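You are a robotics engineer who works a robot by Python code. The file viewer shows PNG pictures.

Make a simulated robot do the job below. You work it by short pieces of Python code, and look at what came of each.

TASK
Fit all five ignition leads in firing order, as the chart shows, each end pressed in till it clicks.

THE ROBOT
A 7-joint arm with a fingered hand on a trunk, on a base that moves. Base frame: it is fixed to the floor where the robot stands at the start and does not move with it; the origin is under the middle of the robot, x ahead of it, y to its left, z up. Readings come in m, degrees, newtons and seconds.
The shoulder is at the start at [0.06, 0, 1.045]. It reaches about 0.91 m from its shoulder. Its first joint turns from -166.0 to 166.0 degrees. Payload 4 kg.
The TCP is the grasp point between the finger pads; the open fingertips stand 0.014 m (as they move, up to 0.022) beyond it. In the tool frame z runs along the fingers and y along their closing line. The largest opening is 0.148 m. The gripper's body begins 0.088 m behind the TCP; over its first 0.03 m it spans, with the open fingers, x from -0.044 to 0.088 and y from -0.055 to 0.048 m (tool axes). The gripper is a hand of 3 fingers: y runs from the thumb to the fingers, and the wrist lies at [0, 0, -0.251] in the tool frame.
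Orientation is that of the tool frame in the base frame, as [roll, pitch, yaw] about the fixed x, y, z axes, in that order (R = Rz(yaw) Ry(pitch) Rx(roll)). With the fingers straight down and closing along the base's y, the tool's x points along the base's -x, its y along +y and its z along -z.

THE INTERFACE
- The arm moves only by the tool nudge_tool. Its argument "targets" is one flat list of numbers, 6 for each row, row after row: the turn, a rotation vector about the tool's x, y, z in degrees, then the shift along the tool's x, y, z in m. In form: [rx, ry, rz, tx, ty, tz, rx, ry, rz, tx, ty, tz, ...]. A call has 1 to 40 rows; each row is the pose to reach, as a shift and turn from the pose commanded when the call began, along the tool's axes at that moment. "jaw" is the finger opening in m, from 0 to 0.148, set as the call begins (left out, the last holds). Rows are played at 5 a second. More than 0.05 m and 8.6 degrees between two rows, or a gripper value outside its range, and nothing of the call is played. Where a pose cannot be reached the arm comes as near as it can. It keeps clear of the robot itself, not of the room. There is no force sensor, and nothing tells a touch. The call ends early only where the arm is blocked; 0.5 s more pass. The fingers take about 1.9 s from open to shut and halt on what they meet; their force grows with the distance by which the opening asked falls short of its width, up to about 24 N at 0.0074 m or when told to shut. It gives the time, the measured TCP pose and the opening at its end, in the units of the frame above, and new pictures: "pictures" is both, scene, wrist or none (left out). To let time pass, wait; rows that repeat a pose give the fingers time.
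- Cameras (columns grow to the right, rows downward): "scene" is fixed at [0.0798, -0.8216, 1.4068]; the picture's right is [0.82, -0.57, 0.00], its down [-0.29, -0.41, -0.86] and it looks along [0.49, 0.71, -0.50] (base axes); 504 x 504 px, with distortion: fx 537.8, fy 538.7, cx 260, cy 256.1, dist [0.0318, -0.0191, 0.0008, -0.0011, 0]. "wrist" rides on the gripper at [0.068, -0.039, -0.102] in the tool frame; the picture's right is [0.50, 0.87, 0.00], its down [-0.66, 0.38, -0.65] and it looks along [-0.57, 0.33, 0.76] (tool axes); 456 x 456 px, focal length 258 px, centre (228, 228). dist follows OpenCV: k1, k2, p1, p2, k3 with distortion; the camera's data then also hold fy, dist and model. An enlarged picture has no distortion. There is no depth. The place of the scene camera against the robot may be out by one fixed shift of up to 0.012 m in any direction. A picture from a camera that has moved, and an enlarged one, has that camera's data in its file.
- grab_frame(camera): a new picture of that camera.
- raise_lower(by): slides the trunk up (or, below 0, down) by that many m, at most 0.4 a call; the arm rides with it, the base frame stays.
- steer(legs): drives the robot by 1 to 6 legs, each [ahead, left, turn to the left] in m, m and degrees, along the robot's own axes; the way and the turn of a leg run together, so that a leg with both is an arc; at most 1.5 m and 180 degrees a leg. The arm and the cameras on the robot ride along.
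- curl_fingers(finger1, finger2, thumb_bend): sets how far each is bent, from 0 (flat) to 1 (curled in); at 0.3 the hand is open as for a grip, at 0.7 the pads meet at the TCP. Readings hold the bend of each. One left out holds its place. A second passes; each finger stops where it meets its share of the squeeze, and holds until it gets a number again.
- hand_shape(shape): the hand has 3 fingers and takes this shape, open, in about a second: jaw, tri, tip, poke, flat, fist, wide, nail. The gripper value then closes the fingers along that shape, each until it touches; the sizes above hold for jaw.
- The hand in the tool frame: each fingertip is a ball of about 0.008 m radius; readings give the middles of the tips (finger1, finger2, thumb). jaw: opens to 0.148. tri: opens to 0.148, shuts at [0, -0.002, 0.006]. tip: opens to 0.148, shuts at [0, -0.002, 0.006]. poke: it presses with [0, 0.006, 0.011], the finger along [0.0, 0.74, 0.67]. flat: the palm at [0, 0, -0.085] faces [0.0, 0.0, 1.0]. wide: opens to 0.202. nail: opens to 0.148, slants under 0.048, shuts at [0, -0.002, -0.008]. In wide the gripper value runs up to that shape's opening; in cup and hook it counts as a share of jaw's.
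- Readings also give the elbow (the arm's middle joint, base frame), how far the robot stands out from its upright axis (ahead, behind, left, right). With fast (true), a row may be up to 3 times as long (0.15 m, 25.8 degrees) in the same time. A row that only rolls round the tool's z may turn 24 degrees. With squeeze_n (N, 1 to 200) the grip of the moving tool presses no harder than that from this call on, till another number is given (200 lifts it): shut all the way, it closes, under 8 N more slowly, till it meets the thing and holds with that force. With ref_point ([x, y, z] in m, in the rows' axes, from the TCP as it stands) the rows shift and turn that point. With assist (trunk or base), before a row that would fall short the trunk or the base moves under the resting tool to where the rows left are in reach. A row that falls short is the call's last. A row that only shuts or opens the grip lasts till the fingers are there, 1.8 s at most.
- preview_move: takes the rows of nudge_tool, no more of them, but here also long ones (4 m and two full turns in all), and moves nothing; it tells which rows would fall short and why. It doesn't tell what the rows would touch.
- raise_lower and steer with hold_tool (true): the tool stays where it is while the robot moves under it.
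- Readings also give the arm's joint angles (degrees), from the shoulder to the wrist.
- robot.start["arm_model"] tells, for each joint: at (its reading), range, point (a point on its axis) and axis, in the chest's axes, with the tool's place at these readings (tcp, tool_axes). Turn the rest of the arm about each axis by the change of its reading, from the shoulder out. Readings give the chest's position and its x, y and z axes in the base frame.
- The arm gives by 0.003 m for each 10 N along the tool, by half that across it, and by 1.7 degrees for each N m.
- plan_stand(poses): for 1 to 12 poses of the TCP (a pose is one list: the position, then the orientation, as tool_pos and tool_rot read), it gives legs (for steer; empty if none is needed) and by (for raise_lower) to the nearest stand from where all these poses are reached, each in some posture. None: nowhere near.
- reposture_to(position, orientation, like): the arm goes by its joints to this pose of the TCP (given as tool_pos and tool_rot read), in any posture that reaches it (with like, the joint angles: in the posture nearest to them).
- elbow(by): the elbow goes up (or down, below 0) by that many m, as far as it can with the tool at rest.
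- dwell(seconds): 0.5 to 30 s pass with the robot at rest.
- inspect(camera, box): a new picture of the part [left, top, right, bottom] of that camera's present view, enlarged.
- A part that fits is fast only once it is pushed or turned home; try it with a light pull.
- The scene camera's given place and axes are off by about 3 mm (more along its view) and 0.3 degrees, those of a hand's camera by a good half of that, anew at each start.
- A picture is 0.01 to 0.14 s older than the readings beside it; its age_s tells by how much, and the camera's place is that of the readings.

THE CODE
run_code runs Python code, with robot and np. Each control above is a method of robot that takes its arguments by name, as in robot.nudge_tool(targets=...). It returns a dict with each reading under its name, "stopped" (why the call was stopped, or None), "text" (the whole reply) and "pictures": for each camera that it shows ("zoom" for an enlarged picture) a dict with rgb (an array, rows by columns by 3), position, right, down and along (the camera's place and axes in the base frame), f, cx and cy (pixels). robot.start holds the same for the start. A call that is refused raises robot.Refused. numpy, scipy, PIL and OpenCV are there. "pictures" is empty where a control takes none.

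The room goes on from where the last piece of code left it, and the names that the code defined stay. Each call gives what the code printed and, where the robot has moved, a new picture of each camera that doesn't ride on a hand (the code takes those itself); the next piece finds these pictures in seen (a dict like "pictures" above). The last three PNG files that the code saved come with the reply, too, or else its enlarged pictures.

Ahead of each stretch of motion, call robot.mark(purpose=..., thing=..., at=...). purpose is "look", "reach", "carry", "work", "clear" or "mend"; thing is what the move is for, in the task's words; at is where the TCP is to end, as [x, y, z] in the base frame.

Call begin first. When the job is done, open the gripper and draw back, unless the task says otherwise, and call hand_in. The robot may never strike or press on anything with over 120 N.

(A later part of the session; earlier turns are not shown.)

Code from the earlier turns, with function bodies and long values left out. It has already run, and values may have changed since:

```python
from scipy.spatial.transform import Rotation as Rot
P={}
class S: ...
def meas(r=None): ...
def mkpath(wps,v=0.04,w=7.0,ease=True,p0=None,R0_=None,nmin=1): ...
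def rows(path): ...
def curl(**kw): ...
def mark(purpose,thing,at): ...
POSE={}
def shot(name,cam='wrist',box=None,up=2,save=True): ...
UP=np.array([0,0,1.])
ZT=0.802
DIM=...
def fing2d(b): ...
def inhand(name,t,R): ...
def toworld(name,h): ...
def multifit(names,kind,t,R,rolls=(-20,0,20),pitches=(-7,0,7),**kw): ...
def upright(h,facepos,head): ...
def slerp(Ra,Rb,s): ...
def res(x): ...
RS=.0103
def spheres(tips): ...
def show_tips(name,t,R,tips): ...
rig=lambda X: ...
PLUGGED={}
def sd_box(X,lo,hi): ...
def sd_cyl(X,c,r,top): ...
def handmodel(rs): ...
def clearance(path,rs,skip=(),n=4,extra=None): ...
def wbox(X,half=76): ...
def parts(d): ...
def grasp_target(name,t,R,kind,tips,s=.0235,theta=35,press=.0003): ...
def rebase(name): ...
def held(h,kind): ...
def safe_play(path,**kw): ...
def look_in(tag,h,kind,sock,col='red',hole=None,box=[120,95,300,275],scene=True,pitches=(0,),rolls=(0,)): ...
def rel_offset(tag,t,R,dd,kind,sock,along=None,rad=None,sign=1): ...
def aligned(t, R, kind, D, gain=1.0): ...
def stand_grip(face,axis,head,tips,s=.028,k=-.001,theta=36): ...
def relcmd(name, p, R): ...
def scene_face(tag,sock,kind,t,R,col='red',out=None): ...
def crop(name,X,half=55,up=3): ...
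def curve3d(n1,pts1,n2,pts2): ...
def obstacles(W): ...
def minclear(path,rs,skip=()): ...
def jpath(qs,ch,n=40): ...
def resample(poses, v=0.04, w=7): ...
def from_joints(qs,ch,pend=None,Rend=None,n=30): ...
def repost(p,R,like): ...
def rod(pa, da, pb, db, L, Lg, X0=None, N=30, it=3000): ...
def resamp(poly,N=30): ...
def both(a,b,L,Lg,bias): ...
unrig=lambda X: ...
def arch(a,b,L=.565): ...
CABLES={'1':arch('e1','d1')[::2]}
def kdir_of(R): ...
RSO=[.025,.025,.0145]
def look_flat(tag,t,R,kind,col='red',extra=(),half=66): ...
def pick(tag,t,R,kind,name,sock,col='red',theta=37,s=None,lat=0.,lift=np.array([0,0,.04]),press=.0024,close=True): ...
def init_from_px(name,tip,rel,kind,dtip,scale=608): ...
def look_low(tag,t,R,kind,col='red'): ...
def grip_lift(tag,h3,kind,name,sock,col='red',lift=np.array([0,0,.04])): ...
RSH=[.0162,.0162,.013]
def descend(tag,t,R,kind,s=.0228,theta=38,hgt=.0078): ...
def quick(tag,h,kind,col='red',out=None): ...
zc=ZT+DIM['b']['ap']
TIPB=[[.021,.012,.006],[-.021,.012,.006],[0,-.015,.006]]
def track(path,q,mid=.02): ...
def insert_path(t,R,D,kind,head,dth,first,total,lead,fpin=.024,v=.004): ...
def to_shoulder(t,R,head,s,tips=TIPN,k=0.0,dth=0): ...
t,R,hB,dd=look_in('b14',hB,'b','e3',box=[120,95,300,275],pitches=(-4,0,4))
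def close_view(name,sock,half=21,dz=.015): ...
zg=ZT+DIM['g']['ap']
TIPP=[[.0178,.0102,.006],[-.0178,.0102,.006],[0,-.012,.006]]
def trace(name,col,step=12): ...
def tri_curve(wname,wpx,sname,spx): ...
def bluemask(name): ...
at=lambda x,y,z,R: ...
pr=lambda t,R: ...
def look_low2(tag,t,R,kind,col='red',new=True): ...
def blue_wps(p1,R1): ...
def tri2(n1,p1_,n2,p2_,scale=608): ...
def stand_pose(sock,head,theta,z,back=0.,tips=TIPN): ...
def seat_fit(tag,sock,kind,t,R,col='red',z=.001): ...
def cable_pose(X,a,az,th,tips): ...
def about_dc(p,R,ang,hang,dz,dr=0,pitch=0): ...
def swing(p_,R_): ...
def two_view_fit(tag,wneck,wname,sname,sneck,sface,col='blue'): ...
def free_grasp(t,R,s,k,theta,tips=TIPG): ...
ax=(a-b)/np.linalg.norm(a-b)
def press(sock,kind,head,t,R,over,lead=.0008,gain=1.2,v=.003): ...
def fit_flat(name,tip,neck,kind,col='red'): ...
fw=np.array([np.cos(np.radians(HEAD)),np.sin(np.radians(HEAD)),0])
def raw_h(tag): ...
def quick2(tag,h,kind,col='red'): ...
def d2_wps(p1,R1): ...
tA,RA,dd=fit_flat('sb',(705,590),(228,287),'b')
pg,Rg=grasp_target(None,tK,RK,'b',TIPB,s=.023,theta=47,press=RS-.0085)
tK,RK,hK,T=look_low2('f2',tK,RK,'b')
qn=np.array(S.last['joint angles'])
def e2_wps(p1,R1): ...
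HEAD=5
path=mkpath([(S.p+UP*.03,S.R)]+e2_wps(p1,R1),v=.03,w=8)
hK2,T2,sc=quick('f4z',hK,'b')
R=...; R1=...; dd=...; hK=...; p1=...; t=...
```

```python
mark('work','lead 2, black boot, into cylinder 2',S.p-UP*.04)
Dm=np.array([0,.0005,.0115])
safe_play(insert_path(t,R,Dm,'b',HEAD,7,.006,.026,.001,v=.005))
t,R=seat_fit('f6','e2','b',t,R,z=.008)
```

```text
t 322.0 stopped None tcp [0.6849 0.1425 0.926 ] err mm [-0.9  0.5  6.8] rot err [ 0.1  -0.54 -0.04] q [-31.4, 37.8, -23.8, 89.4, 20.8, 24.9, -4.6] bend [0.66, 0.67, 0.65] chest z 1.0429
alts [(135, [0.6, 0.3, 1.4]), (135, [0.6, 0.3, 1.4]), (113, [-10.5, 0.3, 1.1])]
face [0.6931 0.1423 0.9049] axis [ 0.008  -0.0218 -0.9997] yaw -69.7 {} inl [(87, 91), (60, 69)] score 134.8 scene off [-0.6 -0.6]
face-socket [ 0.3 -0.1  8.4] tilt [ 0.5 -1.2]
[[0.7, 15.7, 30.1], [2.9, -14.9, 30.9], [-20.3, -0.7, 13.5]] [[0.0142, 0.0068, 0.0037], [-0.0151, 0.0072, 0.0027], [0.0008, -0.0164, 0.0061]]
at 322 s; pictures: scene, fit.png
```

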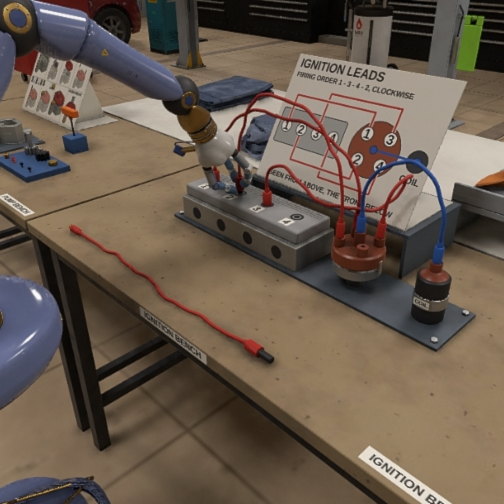

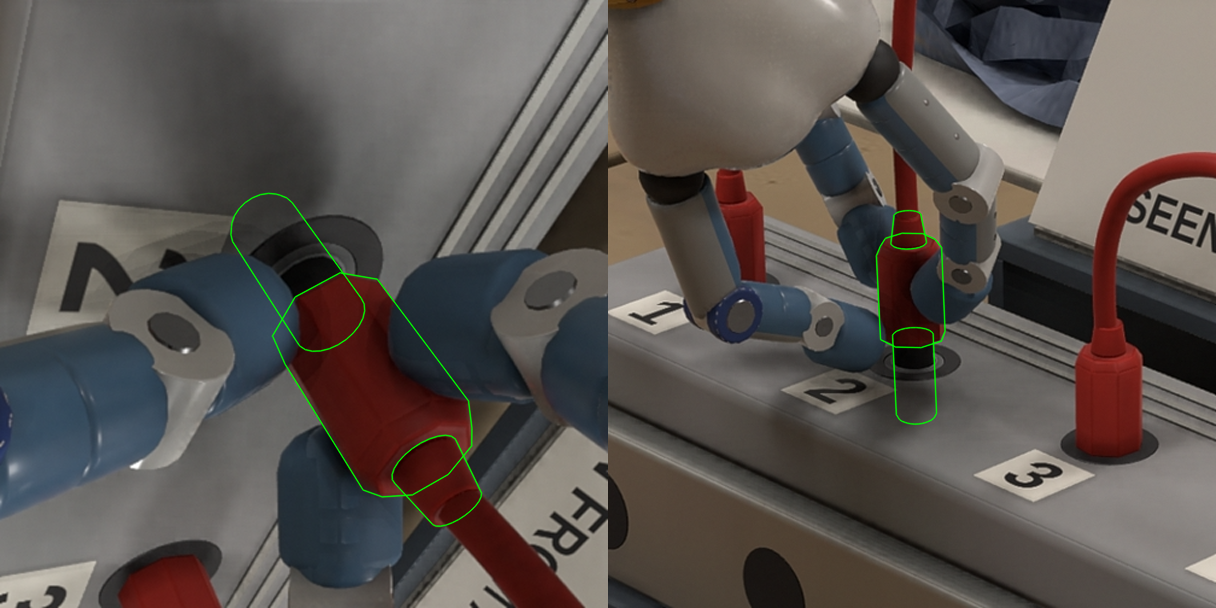

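```python
mark('work','lead 2, black boot: press home by its shoulder',S.p)
safe_play([(S.p+np.array([-.001,0,.0045]),S.R)]*2)
curl(finger1=.628,finger2=.628,thumb_bend=.655)
Rv=Rot.from_rotvec(np.cross(R[:,0],-UP)*.7).as_matrix()@R;tv=np.r_[(t[:2]+P['e2'][:2])/2,t[2]]
pc,Rc=to_shoulder(tv,Rv,HEAD,.0335,k=.0008)
safe_play(mkpath([(pc,Rc)],v=.006,nmin=2,ease=False))
curl(finger1=.9,finger2=.9)
t,R=seat_fit('f7','e2','b',t,R,z=.008)
pm,Rm=meas();W=spheres(S.last['fingertips'])@Rm.T+pm;hgt=(W[:2,2].mean()-t[2]);print(hgt)
if .030<hgt<.038 and np.linalg.norm(W[:2,:2].mean(0)-P['e2'][:2])<.0045:
    press('e2','b',HEAD,t,R,.0075)
    t,R=seat_fit('f8','e2','b',t,R,z=.001)
    close_view('cv','e2')
```

```text
t 322.7 stopped None tcp [0.6844 0.1425 0.9253] err mm [-0.4  0.5  1.6] rot err [ 0.09 -0.34 -0.04] q [-31.4, 37.5, -23.9, 89.6, 20.7, 25.3, -4.6] bend [0.66, 0.67, 0.65] chest z 1.0428
t 324.0 stopped None tcp [0.683  0.1428 0.9234] err mm [-1.8  0.8 -0.3] rot err [ 0.07 -0.14 -0.04] q [-31.3, 37.7, -23.8, 89.5, 20.7, 25.4, -4.6] bend [0.62, 0.62, 0.65] chest z 1.043
tips [[0.0204, 0.0126, 0.0061], [-0.0212, 0.0119, 0.0068], [0.0002, -0.018, 0.0057]] opening 0.0203
move [ 0.  -1.  15.3] thumb rel face [-21.1  -1.3  18.9]
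t 325.0 stopped None tcp [0.6823 0.141  0.9382] err mm [-2.5 -0.  -0.8] rot err [ 0.17 -0.14 -0.04] q [-32.8, 36.7, -26.3, 89.0, 22.3, 27.5, -5.9] bend [0.62, 0.62, 0.65] chest z 1.0432
t 325.9 stopped None tcp [0.6839 0.1411 0.9395] err mm [-0.9  0.1  0.5] rot err [ 0.18 -0.24 -0.04] q [-32.8, 36.9, -26.3, 88.7, 22.3, 27.5, -5.8] bend [0.68, 0.68, 0.65] chest z 1.0432
tips [[0.0135, 0.0059, 0.004], [-0.0123, 0.0049, 0.0021], [-0.0002, -0.0174, 0.0057]] opening 0.0114
alts [(99, [-1.5, 1.5, -0.4]), (95, [29.8, 1.8, -1.6]), (93, [-15.2, 2.3, -0.8])]
face [0.6921 0.1422 0.9052] axis [ 0.0271  0.003  -0.9996] yaw 6.4 {} inl [(52, 65), (53, 62)] score 100.8 scene off [-0.1 -0.6]
face-socket [-0.7 -0.3  8.7] tilt [1.6 0.2]
[[-0.5, 13.3, 43.0], [-0.1, -13.4, 44.0], [-22.4, -2.2, 26.9]] [[0.0135, 0.0059, 0.004], [-0.0123, 0.0049, 0.0021], [-0.0002, -0.0174, 0.0057]]
0.034827113198117154
correction mm [1.  0.1 0. ]
t 327.3 stopped None tcp [0.6863 0.142  0.9295] err mm [-0.3  0.8  6.7] rot err [ 0.2  -0.53 -0.04] q [-32.0, 38.1, -25.3, 88.7, 22.8, 25.9, -6.3] bend [0.68, 0.69, 0.65] chest z 1.0426
alts [(91, [-0.2, 0.5, 0.0]), (91, [-0.2, 0.5, 0.1]), (77, [-12.9, 1.4, -0.5])]
face [0.6932 0.1426 0.8964] axis [ 0.0174  0.0018 -0.9998] yaw 5.8 {} inl [(51, 58), (44, 49)] score 89.9 scene off [-0.5 -0.2]
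face-socket [ 0.4  0.1 -0.1] tilt [1.  0.1]
[[1.3, 13.6, 33.5], [2.3, -12.5, 34.0], [-19.9, -1.3, 16.8]] [[0.0132, 0.0051, 0.0033], [-0.0123, 0.0049, 0.0021], [-0.0002, -0.0174, 0.0057]]
at 327 s; pictures: scene, fit.png, cv.png
```

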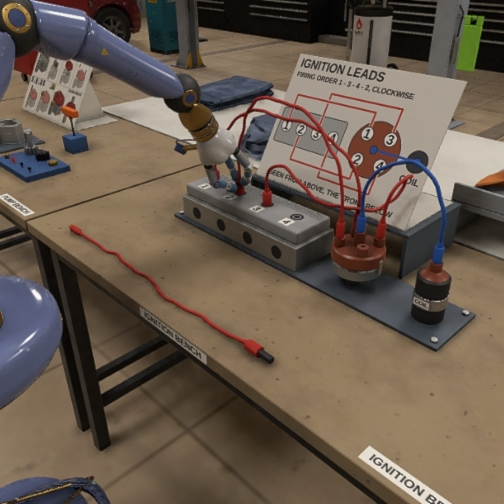

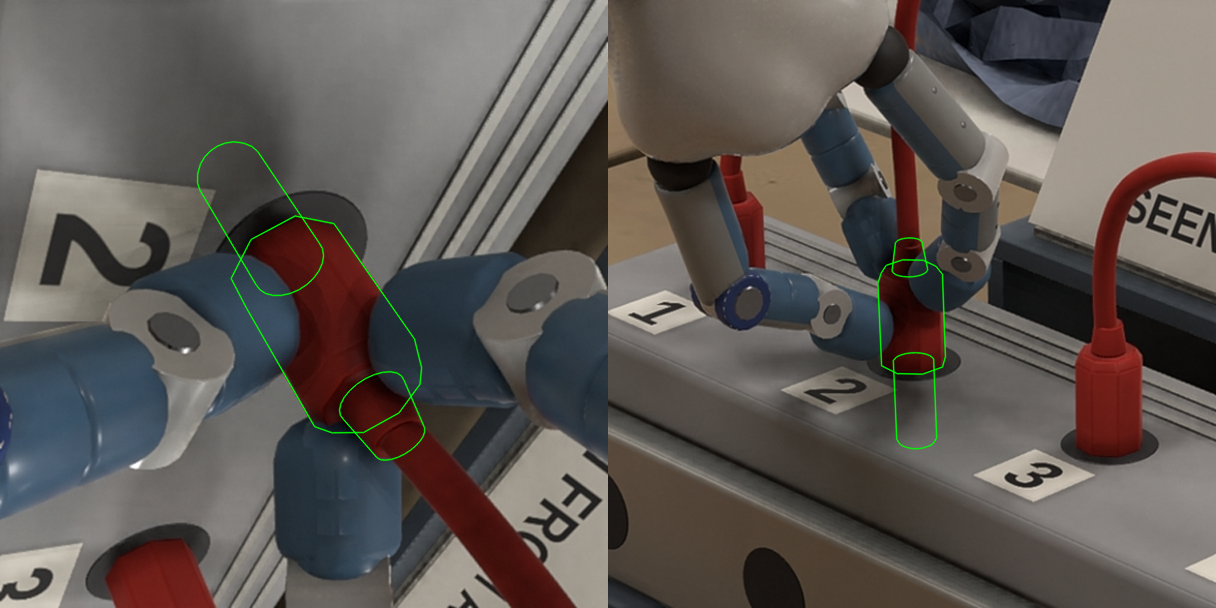

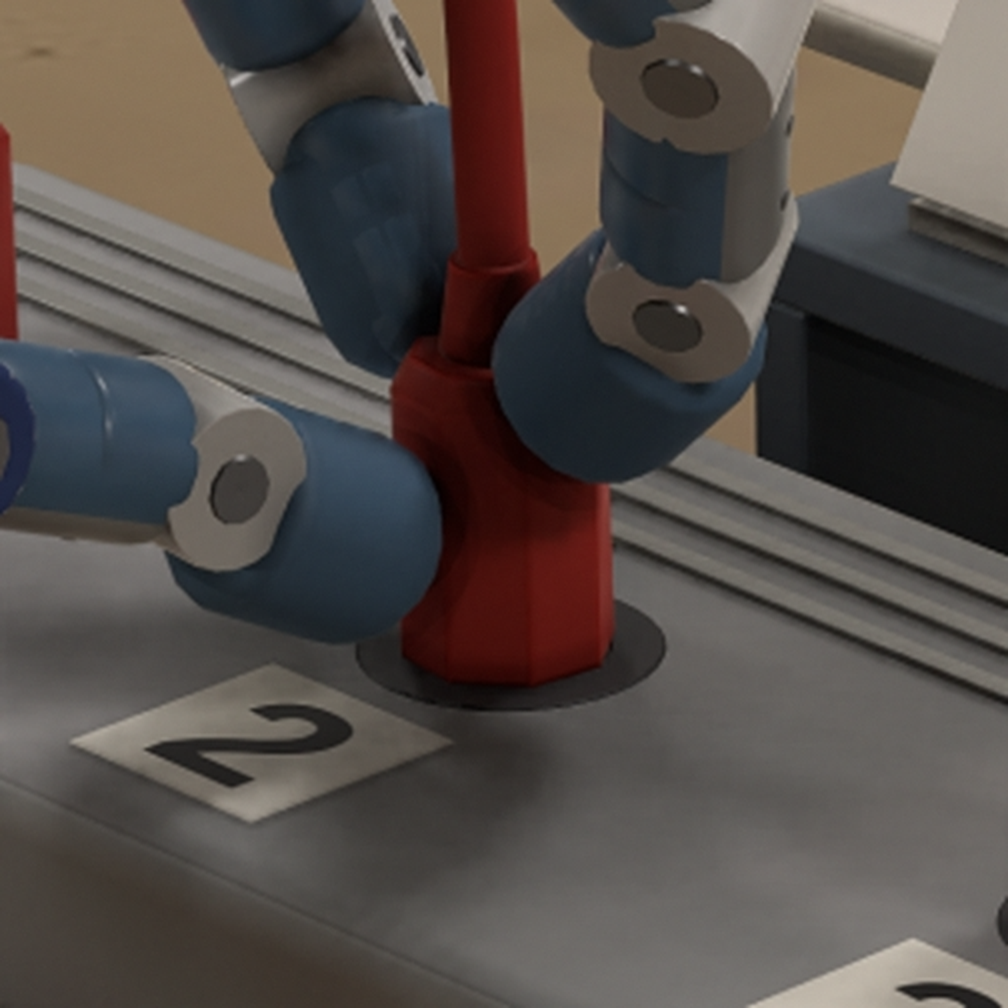

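```python
mark('work','lead 2, black boot: light pull',S.p+UP*.01)
safe_play(mkpath([(S.p+np.array([-.0012,0,.0108]),S.R)],v=.005,ease=False))
scene_face('f9s','e2','b',t,R);print(S.last['fingertips'])
PLUGGED['e2']='b';CABLES['2']=arch(P['e2'],P['d2'])[::2];print(np.round(CABLES['2'][::3],3))
pg,Rg=grasp_target(None,tA,RA,'b',TIPB,s=.023,theta=44,press=RS-.0085)
fw=np.array([np.cos(np.radians(HEAD)),np.sin(np.radians(HEAD)),0]);qn=np.array(S.last['joint angles'])
for mids in [(.53,-.03,.96)]:
    wps=[(S.p-fw*.014+UP*.007,S.R),(S.p-fw*.07+UP*.03,S.R),(np.array(mids),slerp(S.R,Rg,.5)),(pg+np.array([0,.02,.07]),slerp(S.R,Rg,.95)),(pg+UP*.03,Rg)]
    path=mkpath(wps,v=.035,w=8)
    print(len(path),robot.preview_move(targets=rows(path+[(pg,Rg)]))['text'][:200]);print(np.round(track(path,qn)[::2]));clearance(path[2:],[.023,.023,.017],n=4)
```

```text
t 328.4 stopped None tcp [0.6863 0.1416 0.9303] err mm [ 0.9  0.4 -3.3] rot err [ 0.16 -0.04 -0.04] q [-32.1, 37.7, -25.5, 88.4, 22.5, 27.0, -6.1] bend [0.68, 0.69, 0.65] chest z 1.0436
f9s scene face height mm 0.22 score 43
[[0.0132, 0.0037, 0.003], [-0.012, 0.0041, 0.0027], [0.0003, -0.0179, 0.006]]
Traceback (most recent call last):
  File "code204", line 4, in <module>
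    PLUGGED['e2']='b';CABLES['2']=arch(P['e2'],P['d2'])[::2];print(np.round(CABLES['2'][::3],3))
                                  ~~~~^^^^^^^^^^^^^^^^^
  File "code73", line 6, in arch
    A=rig(P[a]+.0405*UP);B=rig(P[b]+.0405*UP);X0=np.linspace(A,B,31)+np.sin(np.linspace(0,np.pi,31))[:,None]*np.array([0,0,.15]);return unrig(rod(A,UP,B,UP,L,.145,X0)[0])
          ~^^^
TypeError: unhashable type: 'numpy.ndarray'
at 328 s; pictures: scene, 811_zoom.png
```

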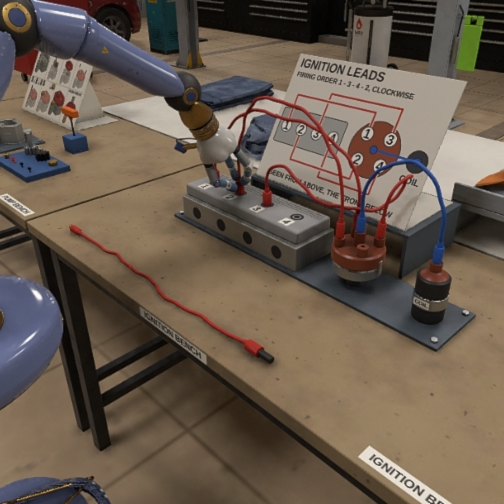

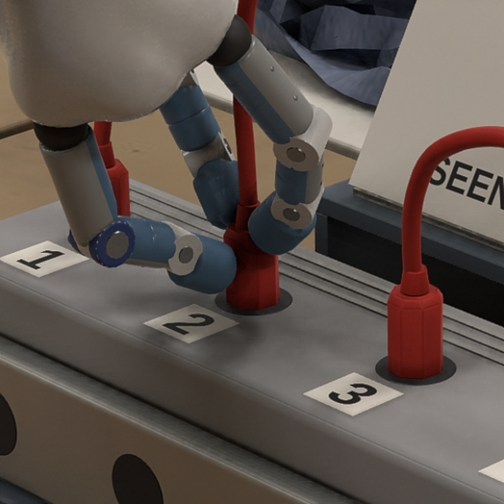

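```python
CABLES['2']=arch('e2','d2')[::2]
import inspect as _i
print(S.p,S.R,S.last.keys())
print(tA,RA)
print(PLUGGED,CABLES.keys())
from PIL import Image
g=robot.grab_frame(camera='scene')
Image.fromarray(g['pictures']['scene']['rgb']).resize((1008,1008),Image.LANCZOS).save('s.png')
```

```text
[0.6854 0.1412 0.9336] [[-0.0774  0.8544  0.5138]
 [ 0.997   0.0623  0.0465]
 [ 0.0077  0.5158 -0.8567]] dict_keys(['stopped', 'text', 't', 'tool_pos', 'tool_rot', 'opening', 'shape', 'bend', 'fingertips', 'joint angles', 'elbow', "joints allow a turn about the tool's z of", 'trunk travel left (down, up)', 'robot x, y, heading', 'stands out', 'chest position', 'chest axes', 'pictures'])
[ 0.4707 -0.2577  0.8102] [[ 0.1523  0.9878  0.0337]
 [-0.9882  0.1516  0.0237]
 [ 0.0183 -0.0369  0.9991]]
{'e1': 'b', 'd1': 'g', 'd3': 'g', 'e3': 'b', 'dc': 'g', 'coil': 'g', 'd2': 'g', 'e2': 'b'} dict_keys(['1', 'blue', '3', '2'])
at 328 s; pictures: s.png
```

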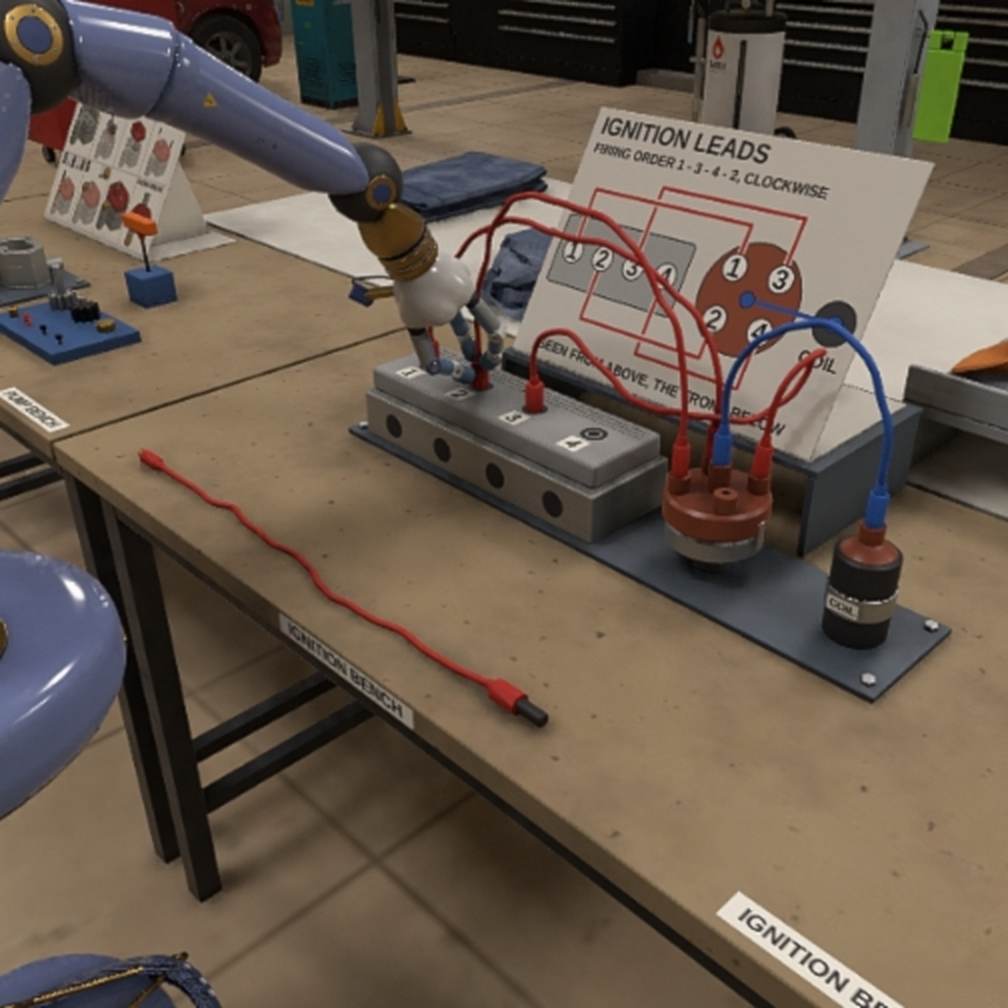

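```python
import dis
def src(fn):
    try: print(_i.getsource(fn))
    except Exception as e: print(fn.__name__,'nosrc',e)
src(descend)
print(TIPB,TIPP,RS,zc,zg,HEAD)
print(S.last['joint angles'],S.last['bend'],S.last['fingertips'],S.last['chest position'],S.last['robot x, y, heading'])
pg,Rg=grasp_target(None,tA,RA,'b',TIPB,s=.023,theta=44,press=RS-.0085)
print(pg,Rg)
from scipy.spatial.transform import Rotation as Rot
print(Rot.from_matrix(Rg).as_euler('xyz',degrees=True),Rot.from_matrix(S.R).as_euler('xyz',degrees=True))
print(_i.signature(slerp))
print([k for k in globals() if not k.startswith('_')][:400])
```

```text
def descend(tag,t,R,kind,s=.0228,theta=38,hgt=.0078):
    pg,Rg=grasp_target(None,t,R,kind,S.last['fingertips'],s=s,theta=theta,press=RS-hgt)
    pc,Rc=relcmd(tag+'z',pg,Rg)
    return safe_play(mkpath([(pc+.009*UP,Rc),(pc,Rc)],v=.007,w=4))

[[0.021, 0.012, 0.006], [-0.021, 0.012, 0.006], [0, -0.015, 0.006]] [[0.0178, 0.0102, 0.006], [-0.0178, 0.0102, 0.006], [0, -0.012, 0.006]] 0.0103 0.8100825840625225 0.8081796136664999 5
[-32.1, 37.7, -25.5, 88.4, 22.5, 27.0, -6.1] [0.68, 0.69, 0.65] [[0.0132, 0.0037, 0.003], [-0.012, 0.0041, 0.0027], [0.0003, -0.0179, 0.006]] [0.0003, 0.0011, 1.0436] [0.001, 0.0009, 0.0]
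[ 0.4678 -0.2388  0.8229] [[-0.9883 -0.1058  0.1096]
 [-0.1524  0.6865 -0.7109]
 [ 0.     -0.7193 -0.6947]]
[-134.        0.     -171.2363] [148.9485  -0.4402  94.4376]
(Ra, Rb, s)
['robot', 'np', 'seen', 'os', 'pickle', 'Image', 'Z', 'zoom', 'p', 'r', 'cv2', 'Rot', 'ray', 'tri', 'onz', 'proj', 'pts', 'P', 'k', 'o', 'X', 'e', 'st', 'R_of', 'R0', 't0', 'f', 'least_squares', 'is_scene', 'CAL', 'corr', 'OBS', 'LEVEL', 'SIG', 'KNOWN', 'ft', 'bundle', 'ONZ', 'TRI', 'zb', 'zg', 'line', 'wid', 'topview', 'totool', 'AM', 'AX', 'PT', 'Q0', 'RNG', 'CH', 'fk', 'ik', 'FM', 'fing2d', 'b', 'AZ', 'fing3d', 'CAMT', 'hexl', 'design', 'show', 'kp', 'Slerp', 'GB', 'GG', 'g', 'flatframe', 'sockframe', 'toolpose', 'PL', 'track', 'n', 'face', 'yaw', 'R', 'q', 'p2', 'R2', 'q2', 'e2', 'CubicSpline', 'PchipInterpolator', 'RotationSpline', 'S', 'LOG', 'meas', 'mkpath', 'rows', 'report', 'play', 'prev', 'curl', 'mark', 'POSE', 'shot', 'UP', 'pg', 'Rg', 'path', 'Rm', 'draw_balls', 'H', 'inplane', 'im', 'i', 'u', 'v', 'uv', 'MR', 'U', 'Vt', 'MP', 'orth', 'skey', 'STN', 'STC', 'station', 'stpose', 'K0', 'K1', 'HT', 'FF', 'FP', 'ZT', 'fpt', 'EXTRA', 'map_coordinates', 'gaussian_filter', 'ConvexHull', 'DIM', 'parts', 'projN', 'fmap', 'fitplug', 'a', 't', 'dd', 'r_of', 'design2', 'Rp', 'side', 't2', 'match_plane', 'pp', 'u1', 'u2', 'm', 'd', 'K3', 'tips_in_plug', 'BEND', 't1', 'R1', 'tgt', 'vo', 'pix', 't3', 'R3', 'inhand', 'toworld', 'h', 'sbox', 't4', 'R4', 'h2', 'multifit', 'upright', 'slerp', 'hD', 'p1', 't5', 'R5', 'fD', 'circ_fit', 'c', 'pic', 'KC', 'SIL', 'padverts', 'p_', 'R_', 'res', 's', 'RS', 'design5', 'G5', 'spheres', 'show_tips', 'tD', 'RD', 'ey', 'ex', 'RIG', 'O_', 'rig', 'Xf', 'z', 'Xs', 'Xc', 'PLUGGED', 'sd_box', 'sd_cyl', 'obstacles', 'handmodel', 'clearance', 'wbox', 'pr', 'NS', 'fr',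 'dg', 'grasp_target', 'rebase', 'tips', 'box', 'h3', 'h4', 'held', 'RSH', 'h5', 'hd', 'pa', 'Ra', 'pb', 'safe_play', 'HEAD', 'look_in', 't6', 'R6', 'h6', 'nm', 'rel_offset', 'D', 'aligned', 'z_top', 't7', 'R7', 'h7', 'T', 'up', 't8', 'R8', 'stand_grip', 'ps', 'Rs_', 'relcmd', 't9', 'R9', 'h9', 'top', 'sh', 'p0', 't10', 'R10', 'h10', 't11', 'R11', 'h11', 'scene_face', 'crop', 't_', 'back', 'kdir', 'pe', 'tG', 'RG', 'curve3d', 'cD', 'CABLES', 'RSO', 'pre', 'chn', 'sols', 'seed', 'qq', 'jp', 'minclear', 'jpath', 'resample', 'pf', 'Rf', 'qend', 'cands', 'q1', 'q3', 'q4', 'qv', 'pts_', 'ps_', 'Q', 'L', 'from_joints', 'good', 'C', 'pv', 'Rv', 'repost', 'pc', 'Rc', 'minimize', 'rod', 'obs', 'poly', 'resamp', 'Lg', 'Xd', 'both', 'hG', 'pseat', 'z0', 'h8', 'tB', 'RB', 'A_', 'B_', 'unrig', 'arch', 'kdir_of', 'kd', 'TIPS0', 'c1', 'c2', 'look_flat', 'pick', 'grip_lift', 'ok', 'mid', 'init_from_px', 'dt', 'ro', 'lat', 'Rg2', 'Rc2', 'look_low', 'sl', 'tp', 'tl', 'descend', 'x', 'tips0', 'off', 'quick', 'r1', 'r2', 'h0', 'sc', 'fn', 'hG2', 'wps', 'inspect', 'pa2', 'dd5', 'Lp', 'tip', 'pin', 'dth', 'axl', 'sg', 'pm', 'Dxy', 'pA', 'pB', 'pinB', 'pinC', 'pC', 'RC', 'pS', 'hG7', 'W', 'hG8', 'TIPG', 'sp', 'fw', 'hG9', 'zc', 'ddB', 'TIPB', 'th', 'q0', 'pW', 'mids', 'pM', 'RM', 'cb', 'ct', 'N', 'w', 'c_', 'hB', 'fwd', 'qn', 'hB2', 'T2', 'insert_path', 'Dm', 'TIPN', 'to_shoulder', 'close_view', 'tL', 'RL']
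at 328 s; pictures: none, as the robot has not moved
```

```python
fw=np.array([np.cos(np.radians(HEAD)),np.sin(np.radians(HEAD)),0])
wpsA=[(S.p-fw*.014+UP*.007,S.R),(S.p-fw*.07+UP*.03,slerp(S.R,Rg,.08)),(np.array([.53,-.03,.96]),slerp(S.R,Rg,.5)),(pg+np.array([0,.02,.07]),slerp(S.R,Rg,.95)),(pg+UP*.03,Rg)]
pathA=mkpath(wpsA,v=.04,w=8)
print(len(pathA))
q0=np.array(S.last['joint angles'])
out=track(pathA,q0)
print(out if not isinstance(out,tuple) else [type(o) for o in out])
pv=robot.preview_move(targets=rows(pathA))
print(pv['text'] if 'text' in pv else pv)
```

```text
18
[[-33.8717  34.6702 -26.5694  92.3067  21.4167  26.5066  -5.9093   0.    ]
 [-37.6383  29.608  -29.0574  96.8753  17.1656  29.5769  -6.6058   0.    ]
 [-39.8835  26.5876 -30.3484  99.4436  12.7524  33.3735  -8.8906   0.    ]
 [-39.5317  25.1876 -30.392  100.414    9.3395  37.141  -13.4439   0.    ]
 [-38.1015  24.0121 -30.3183 101.3396   6.229   40.4778 -19.1974   0.    ]
 [-36.1115  23.1453 -30.366  102.1902   3.1809  43.2957 -25.6398   0.0001]
 [-33.9908  22.6041 -30.6132 102.9807  -0.0009  45.518  -32.2768   0.0001]
 [-32.1286  22.3226 -31.0518 103.8138  -3.4714  47.1008 -38.6172   0.0001]
 [-30.9062  22.1623 -31.6445 104.8801  -7.3579  48.0689 -44.1689   0.0001]
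 [-30.0936  22.0277 -32.4259 106.6228 -11.6655  48.053  -49.0916   0.0001]
 [-29.3089  22.0934 -33.4484 109.0674 -16.3568  46.7794 -53.5994   0.0002]
 [-28.5766  22.6137 -34.725  111.9039 -21.4521  44.373  -57.4448   0.0003]
 [-27.9682  23.8663 -36.2904 114.8276 -26.9734  40.9766 -60.3623   0.0005]
 [-27.6309  26.1477 -38.2186 117.544  -32.9312  36.7547 -62.0689   0.0007]
 [-27.7923  29.7721 -40.6229 119.7686 -39.268   31.8903 -62.3049   0.0009]
 [-28.4669  35.3781 -43.5525 121.1995 -45.617   26.1892 -60.7918   0.001 ]
 [-28.8827  41.3998 -45.3545 121.6018 -48.7381  21.0248 -57.666    0.0011]
 [-29.2558  44.2433 -46.2462 121.6449 -49.8981  18.7793 -56.1505   0.0011]]
every row is in reach
fingertips at the last pose, as now bent (base frame): [[0.455, -0.239, 0.848], [0.479, -0.235, 0.848], [0.47, -0.255, 0.861]]
at 328 s; pictures: scene
```

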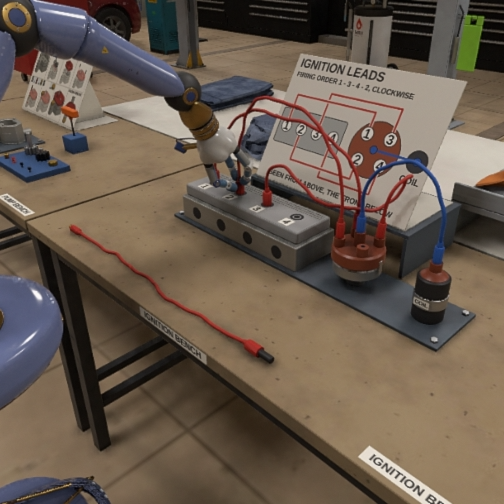

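```python
qA=out[-1,:7]
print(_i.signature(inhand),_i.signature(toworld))
print(type(hB),[np.shape(x) for x in hB] if isinstance(hB,(tuple,list)) else hB)
hA=(Rg.T@(tA-pg),Rg.T@RA)
print(hA)
print(DIM)
for hd in [0,10,20,30]:
    pu,Ru=upright(hA,P['e4']+UP*.032,hd)
    w=[(pg+UP*.03,Rg),(pg+np.array([.05,.03,.12]),slerp(Rg,Ru,.3)),(pu+np.array([-.04,-.01,.03]),slerp(Rg,Ru,.9)),(pu,Ru)]
    pth=mkpath(w,v=.03,w=8,p0=pg,R0_=Rg)
    o=track(pth,qA)
    print(hd,len(pth),pu,o[-1],o[:,5].min(),np.abs(o[:,6]).max())
```

```text
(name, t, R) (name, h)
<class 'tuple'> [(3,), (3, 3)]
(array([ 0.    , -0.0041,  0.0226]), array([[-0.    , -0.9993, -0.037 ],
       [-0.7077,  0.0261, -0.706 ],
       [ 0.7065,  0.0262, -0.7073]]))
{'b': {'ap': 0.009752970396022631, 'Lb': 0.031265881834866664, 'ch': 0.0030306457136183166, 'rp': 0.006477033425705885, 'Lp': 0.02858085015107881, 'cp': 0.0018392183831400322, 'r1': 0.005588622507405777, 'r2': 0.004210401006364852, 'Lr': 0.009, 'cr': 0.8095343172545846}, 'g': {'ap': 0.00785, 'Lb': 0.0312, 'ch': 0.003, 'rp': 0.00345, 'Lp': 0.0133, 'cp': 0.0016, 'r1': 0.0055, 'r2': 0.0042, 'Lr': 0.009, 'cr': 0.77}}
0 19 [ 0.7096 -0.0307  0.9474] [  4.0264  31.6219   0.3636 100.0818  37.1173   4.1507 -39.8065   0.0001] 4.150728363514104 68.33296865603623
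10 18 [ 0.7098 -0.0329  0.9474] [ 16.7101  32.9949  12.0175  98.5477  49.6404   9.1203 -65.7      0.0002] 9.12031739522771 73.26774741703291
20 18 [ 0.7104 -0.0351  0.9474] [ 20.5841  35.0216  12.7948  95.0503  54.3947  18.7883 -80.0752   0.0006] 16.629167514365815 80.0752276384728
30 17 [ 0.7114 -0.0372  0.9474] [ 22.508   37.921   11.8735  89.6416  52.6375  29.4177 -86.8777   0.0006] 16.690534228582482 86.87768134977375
at 328 s; pictures: none, as the robot has not moved
```

```python
mark('clear','lead 2 boot at cylinder 2',S.p-fw*.07+UP*.03)
r=curl(finger1=.625,finger2=.625,thumb_bend=.655)
print(S.last['fingertips'])
r=safe_play(pathA[:3])
mark('reach','black boot of lead 4',pg)
r=safe_play(pathA[3:])
print(S.p,S.last['joint angles'],S.last['fingertips'])
res=look_flat('A1',tA,RA,'b')
print(res)
```

```text
t 329.5 stopped None tcp [0.6847 0.1414 0.9337] err mm [-0.7  0.2  0.1] rot err [ 0.06 -0.04 -0.04] q [-32.2, 37.5, -25.7, 88.6, 22.4, 27.1, -6.0] bend [0.62, 0.62, 0.65] chest z 1.0437
tips [[0.0207, 0.0112, 0.0059], [-0.0201, 0.0105, 0.0055], [0.0003, -0.0179, 0.006]] opening 0.0205
[[0.0207, 0.0112, 0.0059], [-0.0201, 0.0105, 0.0055], [0.0003, -0.0179, 0.006]]
t 330.6 stopped None tcp [0.6086 0.1319 0.9651] err mm [2.4 0.3 1.5] rot err [ 0.34 -0.26  0.45] q [-39.1, 26.3, -29.4, 99.1, 12.4, 33.4, -8.9] bend [0.62, 0.62, 0.65] chest z 1.0437
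t 334.1 stopped None tcp [ 0.4682 -0.2377  0.854 ] err mm [0.4 1.1 1.1] rot err [ 0.11 -0.08  0.14] q [-29.4, 43.5, -46.3, 121.8, -49.7, 19.1, -56.8] bend [0.62, 0.62, 0.65] chest z 1.0422
[ 0.4678 -0.2388  0.8529] [-29.4, 43.5, -46.3, 121.8, -49.7, 19.1, -56.8] [[0.0203, 0.011, 0.0057], [-0.0201, 0.0105, 0.0055], [0.0003, -0.0179, 0.006]]
alts [(132, [2.9, 1.8, 1.3]), (124, [16.6, 1.6, 1.0]), (124, [-28.1, 1.2, 1.6])]
face [ 0.4713 -0.2583  0.8094] axis [ 0.1754 -0.9844 -0.0142] yaw -79.9 {} inl [(138, 139)] score 131.9 scene off [0. 0.]
roll 0.2
pad centres in plug frame mm [[-24.8, -20.5, 31.5], [-23.9, 21.7, 31.8], [-1.4, 0.3, 54.8]]
(array([ 0.4713, -0.2583,  0.8094]), array([[ 0.1754,  0.9845, -0.0018],
       [-0.9844,  0.1753, -0.0147],
       [-0.0142,  0.0044,  0.9999]]))
at 334 s; pictures: scene, fit.png
```

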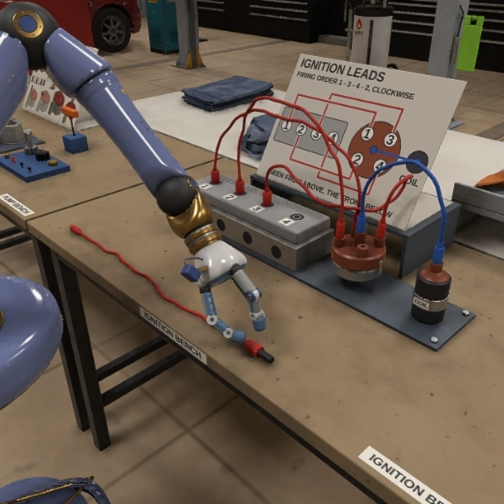

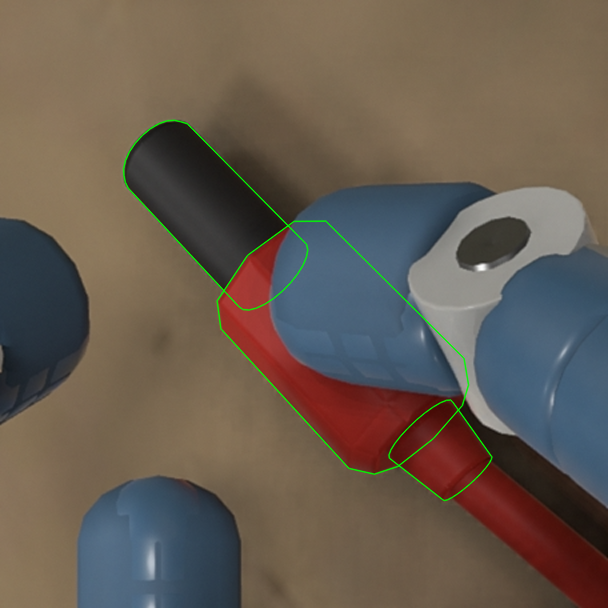

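```python
tA1,RA1=res
tips0=np.array(S.last['fingertips'])
r=descend('A1',tA1,RA1,'b',s=.023,theta=44,hgt=.0085)
res2=look_low2('A2',tA1,RA1,'b')
print(raw_h('A2'))
print(np.array(S.last['fingertips'])-tips0)
```

```text
t 335.8 stopped None tcp [ 0.4678 -0.2384  0.822 ] err mm [0.3 1.8 1.3] rot err [ 0.12 -0.03  0.03] q [-30.7, 50.6, -47.7, 122.0, -50.7, 13.0, -52.0] bend [0.62, 0.62, 0.65] chest z 1.0421
[129, 129, 129, 129, 128, 128, 128, 128, 128, 128, 128, 127]
face [ 0.4702 -0.2589  0.8092] axis [ 0.1751 -0.9845 -0.0136] yaw -79.9 {} inl [(133, 138)] score 128.5 scene off [0. 0.]
pad centres in plug frame mm [[-24.3, -20.5, -1.9], [-24.2, 21.7, -1.1], [-1.6, 0.5, 22.0]]
pad heights over bench [7.5515 7.8234] plug centre 9.057050504878594 roll -0.7
raw tip heights [9.17 9.65] [[0.0203, 0.011, 0.0057], [-0.0201, 0.0105, 0.0055], [0.0003, -0.0179, 0.006]]
None
[[0. 0. 0.]
 [0. 0. 0.]
 [0. 0. 0.]]
at 336 s; pictures: scene, fit.png
```

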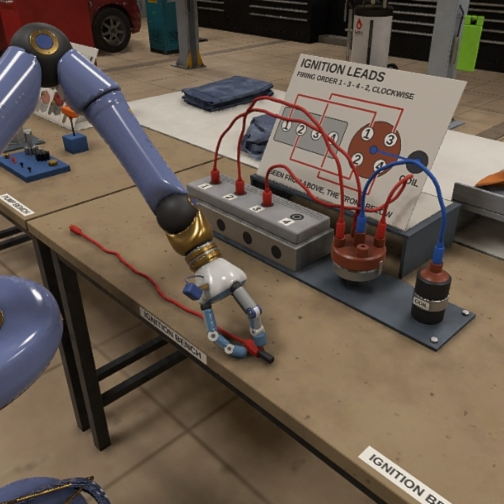

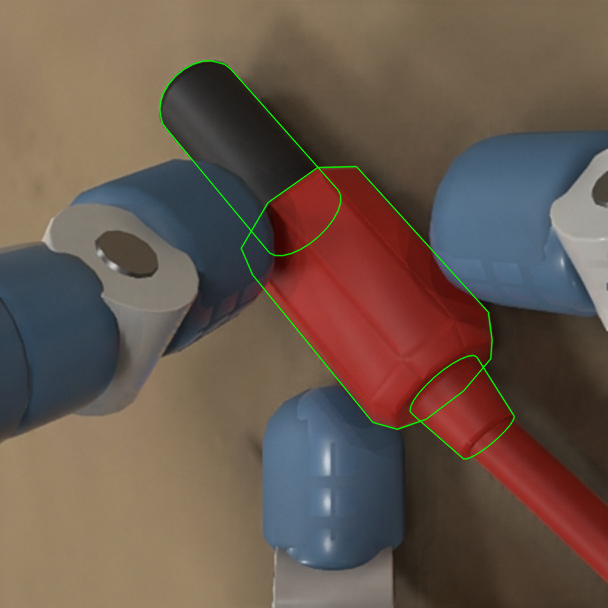

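```python
tA2,RA2=res2
ax=RA2[:,0].copy(); ax[2]=0; ax/=np.linalg.norm(ax)
r=safe_play([(S.p+ax*.0012,S.R)])
print(S.last['fingertips'])
r=curl(finger1=.9,finger2=.9)
shot('A3',save=False)
print(POSE.keys() if 'A3' not in POSE else 'ok')
hA=inhand('A3',tA2,RA2)
hA2=quick2('A4',hA,'b')
print(hA2)
```

```text
Traceback (most recent call last):
  File "code211", line 1, in <module>
    tA2,RA2=res2
    ^^^^^^^
ValueError: too many values to unpack (expected 2)
at 336 s; pictures: none, as the robot has not moved
```

```python
print(type(res2),len(res2),[np.shape(x) for x in res2])
print(res2)
import dis
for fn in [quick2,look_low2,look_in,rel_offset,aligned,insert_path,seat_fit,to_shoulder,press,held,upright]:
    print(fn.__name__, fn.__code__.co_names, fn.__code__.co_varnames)
```

```text
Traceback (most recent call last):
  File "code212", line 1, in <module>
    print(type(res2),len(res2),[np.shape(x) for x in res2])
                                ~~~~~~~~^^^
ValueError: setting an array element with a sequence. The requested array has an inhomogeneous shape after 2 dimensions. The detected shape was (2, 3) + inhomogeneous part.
at 336 s; pictures: none, as the robot has not moved
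```

```python
print(res2)
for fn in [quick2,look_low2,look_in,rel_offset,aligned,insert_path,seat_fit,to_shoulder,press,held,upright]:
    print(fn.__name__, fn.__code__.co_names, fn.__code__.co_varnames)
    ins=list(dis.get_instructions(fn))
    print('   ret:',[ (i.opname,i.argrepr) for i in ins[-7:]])
```

```text
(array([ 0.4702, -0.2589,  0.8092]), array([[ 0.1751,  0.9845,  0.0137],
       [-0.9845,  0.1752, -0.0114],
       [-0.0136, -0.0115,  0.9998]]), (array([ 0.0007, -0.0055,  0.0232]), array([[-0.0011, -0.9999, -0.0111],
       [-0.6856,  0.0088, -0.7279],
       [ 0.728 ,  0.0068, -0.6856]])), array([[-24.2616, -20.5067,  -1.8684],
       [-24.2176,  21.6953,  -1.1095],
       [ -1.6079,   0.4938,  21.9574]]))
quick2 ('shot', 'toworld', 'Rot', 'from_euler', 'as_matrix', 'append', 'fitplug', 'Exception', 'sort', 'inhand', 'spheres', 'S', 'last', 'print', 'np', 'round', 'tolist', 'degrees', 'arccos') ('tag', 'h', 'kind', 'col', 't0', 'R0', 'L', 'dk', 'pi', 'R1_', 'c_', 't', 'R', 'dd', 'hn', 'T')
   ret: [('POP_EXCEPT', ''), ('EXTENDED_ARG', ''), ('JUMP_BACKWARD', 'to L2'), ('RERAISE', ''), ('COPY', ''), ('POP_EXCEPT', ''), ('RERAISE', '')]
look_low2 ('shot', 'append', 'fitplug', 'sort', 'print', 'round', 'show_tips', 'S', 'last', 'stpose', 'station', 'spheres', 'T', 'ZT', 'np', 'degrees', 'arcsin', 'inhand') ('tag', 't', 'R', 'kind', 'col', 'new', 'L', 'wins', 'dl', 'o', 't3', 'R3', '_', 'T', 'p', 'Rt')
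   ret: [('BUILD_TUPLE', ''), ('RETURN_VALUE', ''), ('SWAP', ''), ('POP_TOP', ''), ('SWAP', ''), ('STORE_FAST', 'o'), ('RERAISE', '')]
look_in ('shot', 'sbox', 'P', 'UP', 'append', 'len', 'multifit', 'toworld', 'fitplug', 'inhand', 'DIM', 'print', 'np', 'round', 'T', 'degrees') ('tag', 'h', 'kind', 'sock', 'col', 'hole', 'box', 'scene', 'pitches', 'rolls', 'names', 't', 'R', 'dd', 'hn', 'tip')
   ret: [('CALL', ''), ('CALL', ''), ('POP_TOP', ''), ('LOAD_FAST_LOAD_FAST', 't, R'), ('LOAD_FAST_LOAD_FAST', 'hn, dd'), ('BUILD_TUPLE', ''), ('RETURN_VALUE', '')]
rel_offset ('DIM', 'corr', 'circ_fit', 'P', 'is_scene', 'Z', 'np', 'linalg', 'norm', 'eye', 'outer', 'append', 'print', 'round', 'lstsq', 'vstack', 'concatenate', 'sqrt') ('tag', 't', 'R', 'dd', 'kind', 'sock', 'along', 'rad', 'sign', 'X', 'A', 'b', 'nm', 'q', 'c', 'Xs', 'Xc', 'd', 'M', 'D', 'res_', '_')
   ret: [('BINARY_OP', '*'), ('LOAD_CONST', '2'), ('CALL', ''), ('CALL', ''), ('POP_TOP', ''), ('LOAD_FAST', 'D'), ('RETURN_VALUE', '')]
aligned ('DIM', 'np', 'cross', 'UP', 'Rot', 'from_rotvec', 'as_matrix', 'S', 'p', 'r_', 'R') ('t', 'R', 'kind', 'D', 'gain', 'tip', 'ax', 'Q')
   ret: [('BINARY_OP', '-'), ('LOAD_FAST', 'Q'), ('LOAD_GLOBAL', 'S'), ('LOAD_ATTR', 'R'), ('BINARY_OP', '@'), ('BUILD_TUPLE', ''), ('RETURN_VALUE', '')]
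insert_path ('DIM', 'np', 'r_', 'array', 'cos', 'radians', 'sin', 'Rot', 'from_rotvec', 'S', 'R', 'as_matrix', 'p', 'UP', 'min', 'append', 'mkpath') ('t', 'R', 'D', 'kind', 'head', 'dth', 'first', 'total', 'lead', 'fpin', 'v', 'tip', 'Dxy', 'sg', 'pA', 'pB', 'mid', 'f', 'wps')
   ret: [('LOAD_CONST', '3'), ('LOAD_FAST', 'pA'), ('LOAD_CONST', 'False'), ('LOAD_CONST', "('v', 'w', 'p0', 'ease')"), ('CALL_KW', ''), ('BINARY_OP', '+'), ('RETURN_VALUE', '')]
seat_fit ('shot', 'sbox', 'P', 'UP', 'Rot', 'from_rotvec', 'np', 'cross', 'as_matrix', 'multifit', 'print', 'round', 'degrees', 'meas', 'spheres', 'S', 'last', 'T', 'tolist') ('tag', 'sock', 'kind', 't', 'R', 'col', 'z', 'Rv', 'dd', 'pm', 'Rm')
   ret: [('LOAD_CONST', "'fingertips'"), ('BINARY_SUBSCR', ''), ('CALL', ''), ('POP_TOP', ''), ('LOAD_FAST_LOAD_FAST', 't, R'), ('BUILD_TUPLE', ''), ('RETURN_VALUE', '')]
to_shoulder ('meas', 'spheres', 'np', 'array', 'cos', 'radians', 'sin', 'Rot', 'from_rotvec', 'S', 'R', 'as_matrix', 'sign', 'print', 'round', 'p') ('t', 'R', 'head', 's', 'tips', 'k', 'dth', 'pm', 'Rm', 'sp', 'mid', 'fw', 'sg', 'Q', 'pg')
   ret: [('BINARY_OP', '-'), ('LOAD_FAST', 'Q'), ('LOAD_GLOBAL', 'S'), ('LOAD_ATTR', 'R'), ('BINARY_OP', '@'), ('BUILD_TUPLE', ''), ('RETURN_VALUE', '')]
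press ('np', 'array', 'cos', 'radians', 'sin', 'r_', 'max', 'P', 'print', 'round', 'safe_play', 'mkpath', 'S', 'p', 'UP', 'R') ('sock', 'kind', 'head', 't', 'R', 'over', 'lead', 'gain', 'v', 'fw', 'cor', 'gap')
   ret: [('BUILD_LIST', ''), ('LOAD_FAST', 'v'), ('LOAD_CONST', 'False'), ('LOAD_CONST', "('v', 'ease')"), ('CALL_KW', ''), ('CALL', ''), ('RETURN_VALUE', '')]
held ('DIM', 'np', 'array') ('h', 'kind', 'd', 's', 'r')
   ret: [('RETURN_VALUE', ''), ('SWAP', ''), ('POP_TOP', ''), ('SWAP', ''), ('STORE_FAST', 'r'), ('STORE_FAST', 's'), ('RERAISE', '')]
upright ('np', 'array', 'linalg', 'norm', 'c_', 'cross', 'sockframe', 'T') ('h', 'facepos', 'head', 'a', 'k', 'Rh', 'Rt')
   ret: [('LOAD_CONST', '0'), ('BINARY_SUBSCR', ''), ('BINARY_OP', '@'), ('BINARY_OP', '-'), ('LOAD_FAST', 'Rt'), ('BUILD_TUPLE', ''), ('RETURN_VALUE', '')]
at 336 s; pictures: none, as the robot has not moved
```

```python
tA2,RA2,hA,T=res2
ax=RA2[:,0].copy(); ax[2]=0; ax/=np.linalg.norm(ax)
r=safe_play([(S.p+ax*.0012,S.R)])
print(S.last['fingertips'])
hA=(hA[0]-S.R.T@ax*.0012,hA[1])
r=curl(finger1=.9,finger2=.9)
o=quick2('A4',hA,'b')
print(o)
```

```text
t 336.5 stopped None tcp [ 0.4679 -0.2391  0.8213] err mm [0.2 2.3 0.6] rot err [0.31 0.   0.23] q [-30.4, 50.7, -47.7, 121.9, -50.7, 12.8, -52.0] bend [0.62, 0.62, 0.65] chest z 1.0422
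[[0.0203, 0.011, 0.0057], [-0.0201, 0.0105, 0.0055], [0.0003, -0.0179, 0.006]]
t 337.4 stopped None tcp [ 0.4681 -0.2394  0.8208] err mm [0.4 2.  0.1] rot err [0.31 0.   0.23] q [-30.4, 50.8, -47.7, 121.9, -50.7, 12.8, -52.0] bend [0.64, 0.64, 0.65] chest z 1.0421
tips [[0.0151, 0.0084, 0.0059], [-0.0162, 0.0087, 0.0061], [-0.0001, -0.0166, 0.0063]] opening 0.0157
A4 score 117 pads [[-22.1, -16.7, -1.2], [-22.3, 16.8, -1.2], [-2.3, -0.8, 19.6]] theta 43.2
((array([-0.0004, -0.0064,  0.0224]), array([[ 0.0014, -0.9999, -0.0164],
       [-0.6847,  0.011 , -0.7287],
       [ 0.7288,  0.0123, -0.6846]])), array([[-22.0624, -16.7068,  -1.1763],
       [-22.3419,  16.7747,  -1.1655],
       [ -2.2876,  -0.7557,  19.5772]]), np.float64(116.56452834486825))
at 337 s; pictures: scene, fit.png
```

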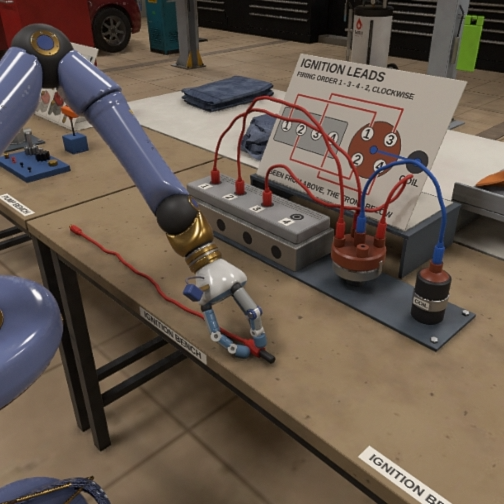

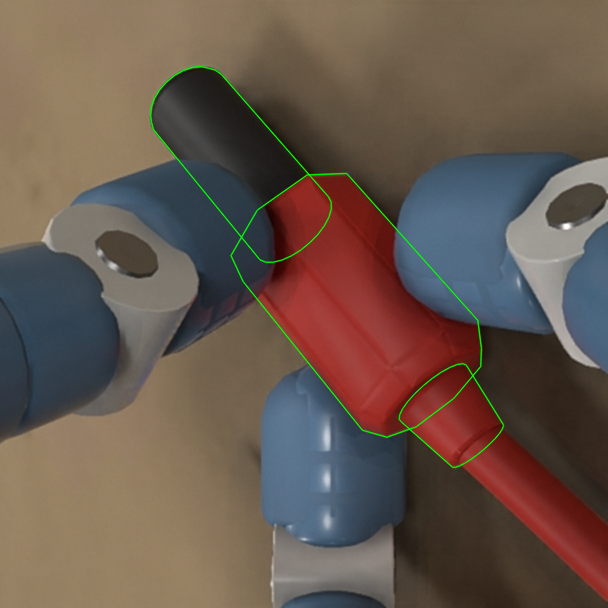

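```python
hA=o[0]
mark('carry','black boot of lead 4 to cylinder 4',P['e4']+UP*.05)
r=safe_play(mkpath([(S.p+UP*.03,S.R)],v=.012,w=4))
o=quick2('A5',hA,'b')
print(S.last['fingertips'])
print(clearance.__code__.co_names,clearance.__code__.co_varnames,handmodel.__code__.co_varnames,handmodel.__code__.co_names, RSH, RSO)
```

```text
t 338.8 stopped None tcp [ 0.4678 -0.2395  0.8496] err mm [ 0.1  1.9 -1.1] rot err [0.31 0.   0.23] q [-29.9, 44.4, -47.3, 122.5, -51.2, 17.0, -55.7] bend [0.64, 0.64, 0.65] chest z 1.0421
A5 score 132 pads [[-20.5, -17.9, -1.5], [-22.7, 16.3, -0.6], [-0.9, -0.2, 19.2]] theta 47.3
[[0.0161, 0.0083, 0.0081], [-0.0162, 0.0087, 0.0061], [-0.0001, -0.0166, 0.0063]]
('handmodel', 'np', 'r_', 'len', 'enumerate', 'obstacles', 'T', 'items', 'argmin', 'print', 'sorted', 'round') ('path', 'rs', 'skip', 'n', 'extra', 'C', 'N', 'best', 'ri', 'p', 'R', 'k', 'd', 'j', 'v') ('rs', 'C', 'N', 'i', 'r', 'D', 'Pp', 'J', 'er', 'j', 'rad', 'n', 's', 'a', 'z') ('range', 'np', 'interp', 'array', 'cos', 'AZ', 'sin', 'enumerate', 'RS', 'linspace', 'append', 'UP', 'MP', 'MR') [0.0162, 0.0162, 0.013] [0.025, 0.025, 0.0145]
at 339 s; pictures: scene, fit.png
```

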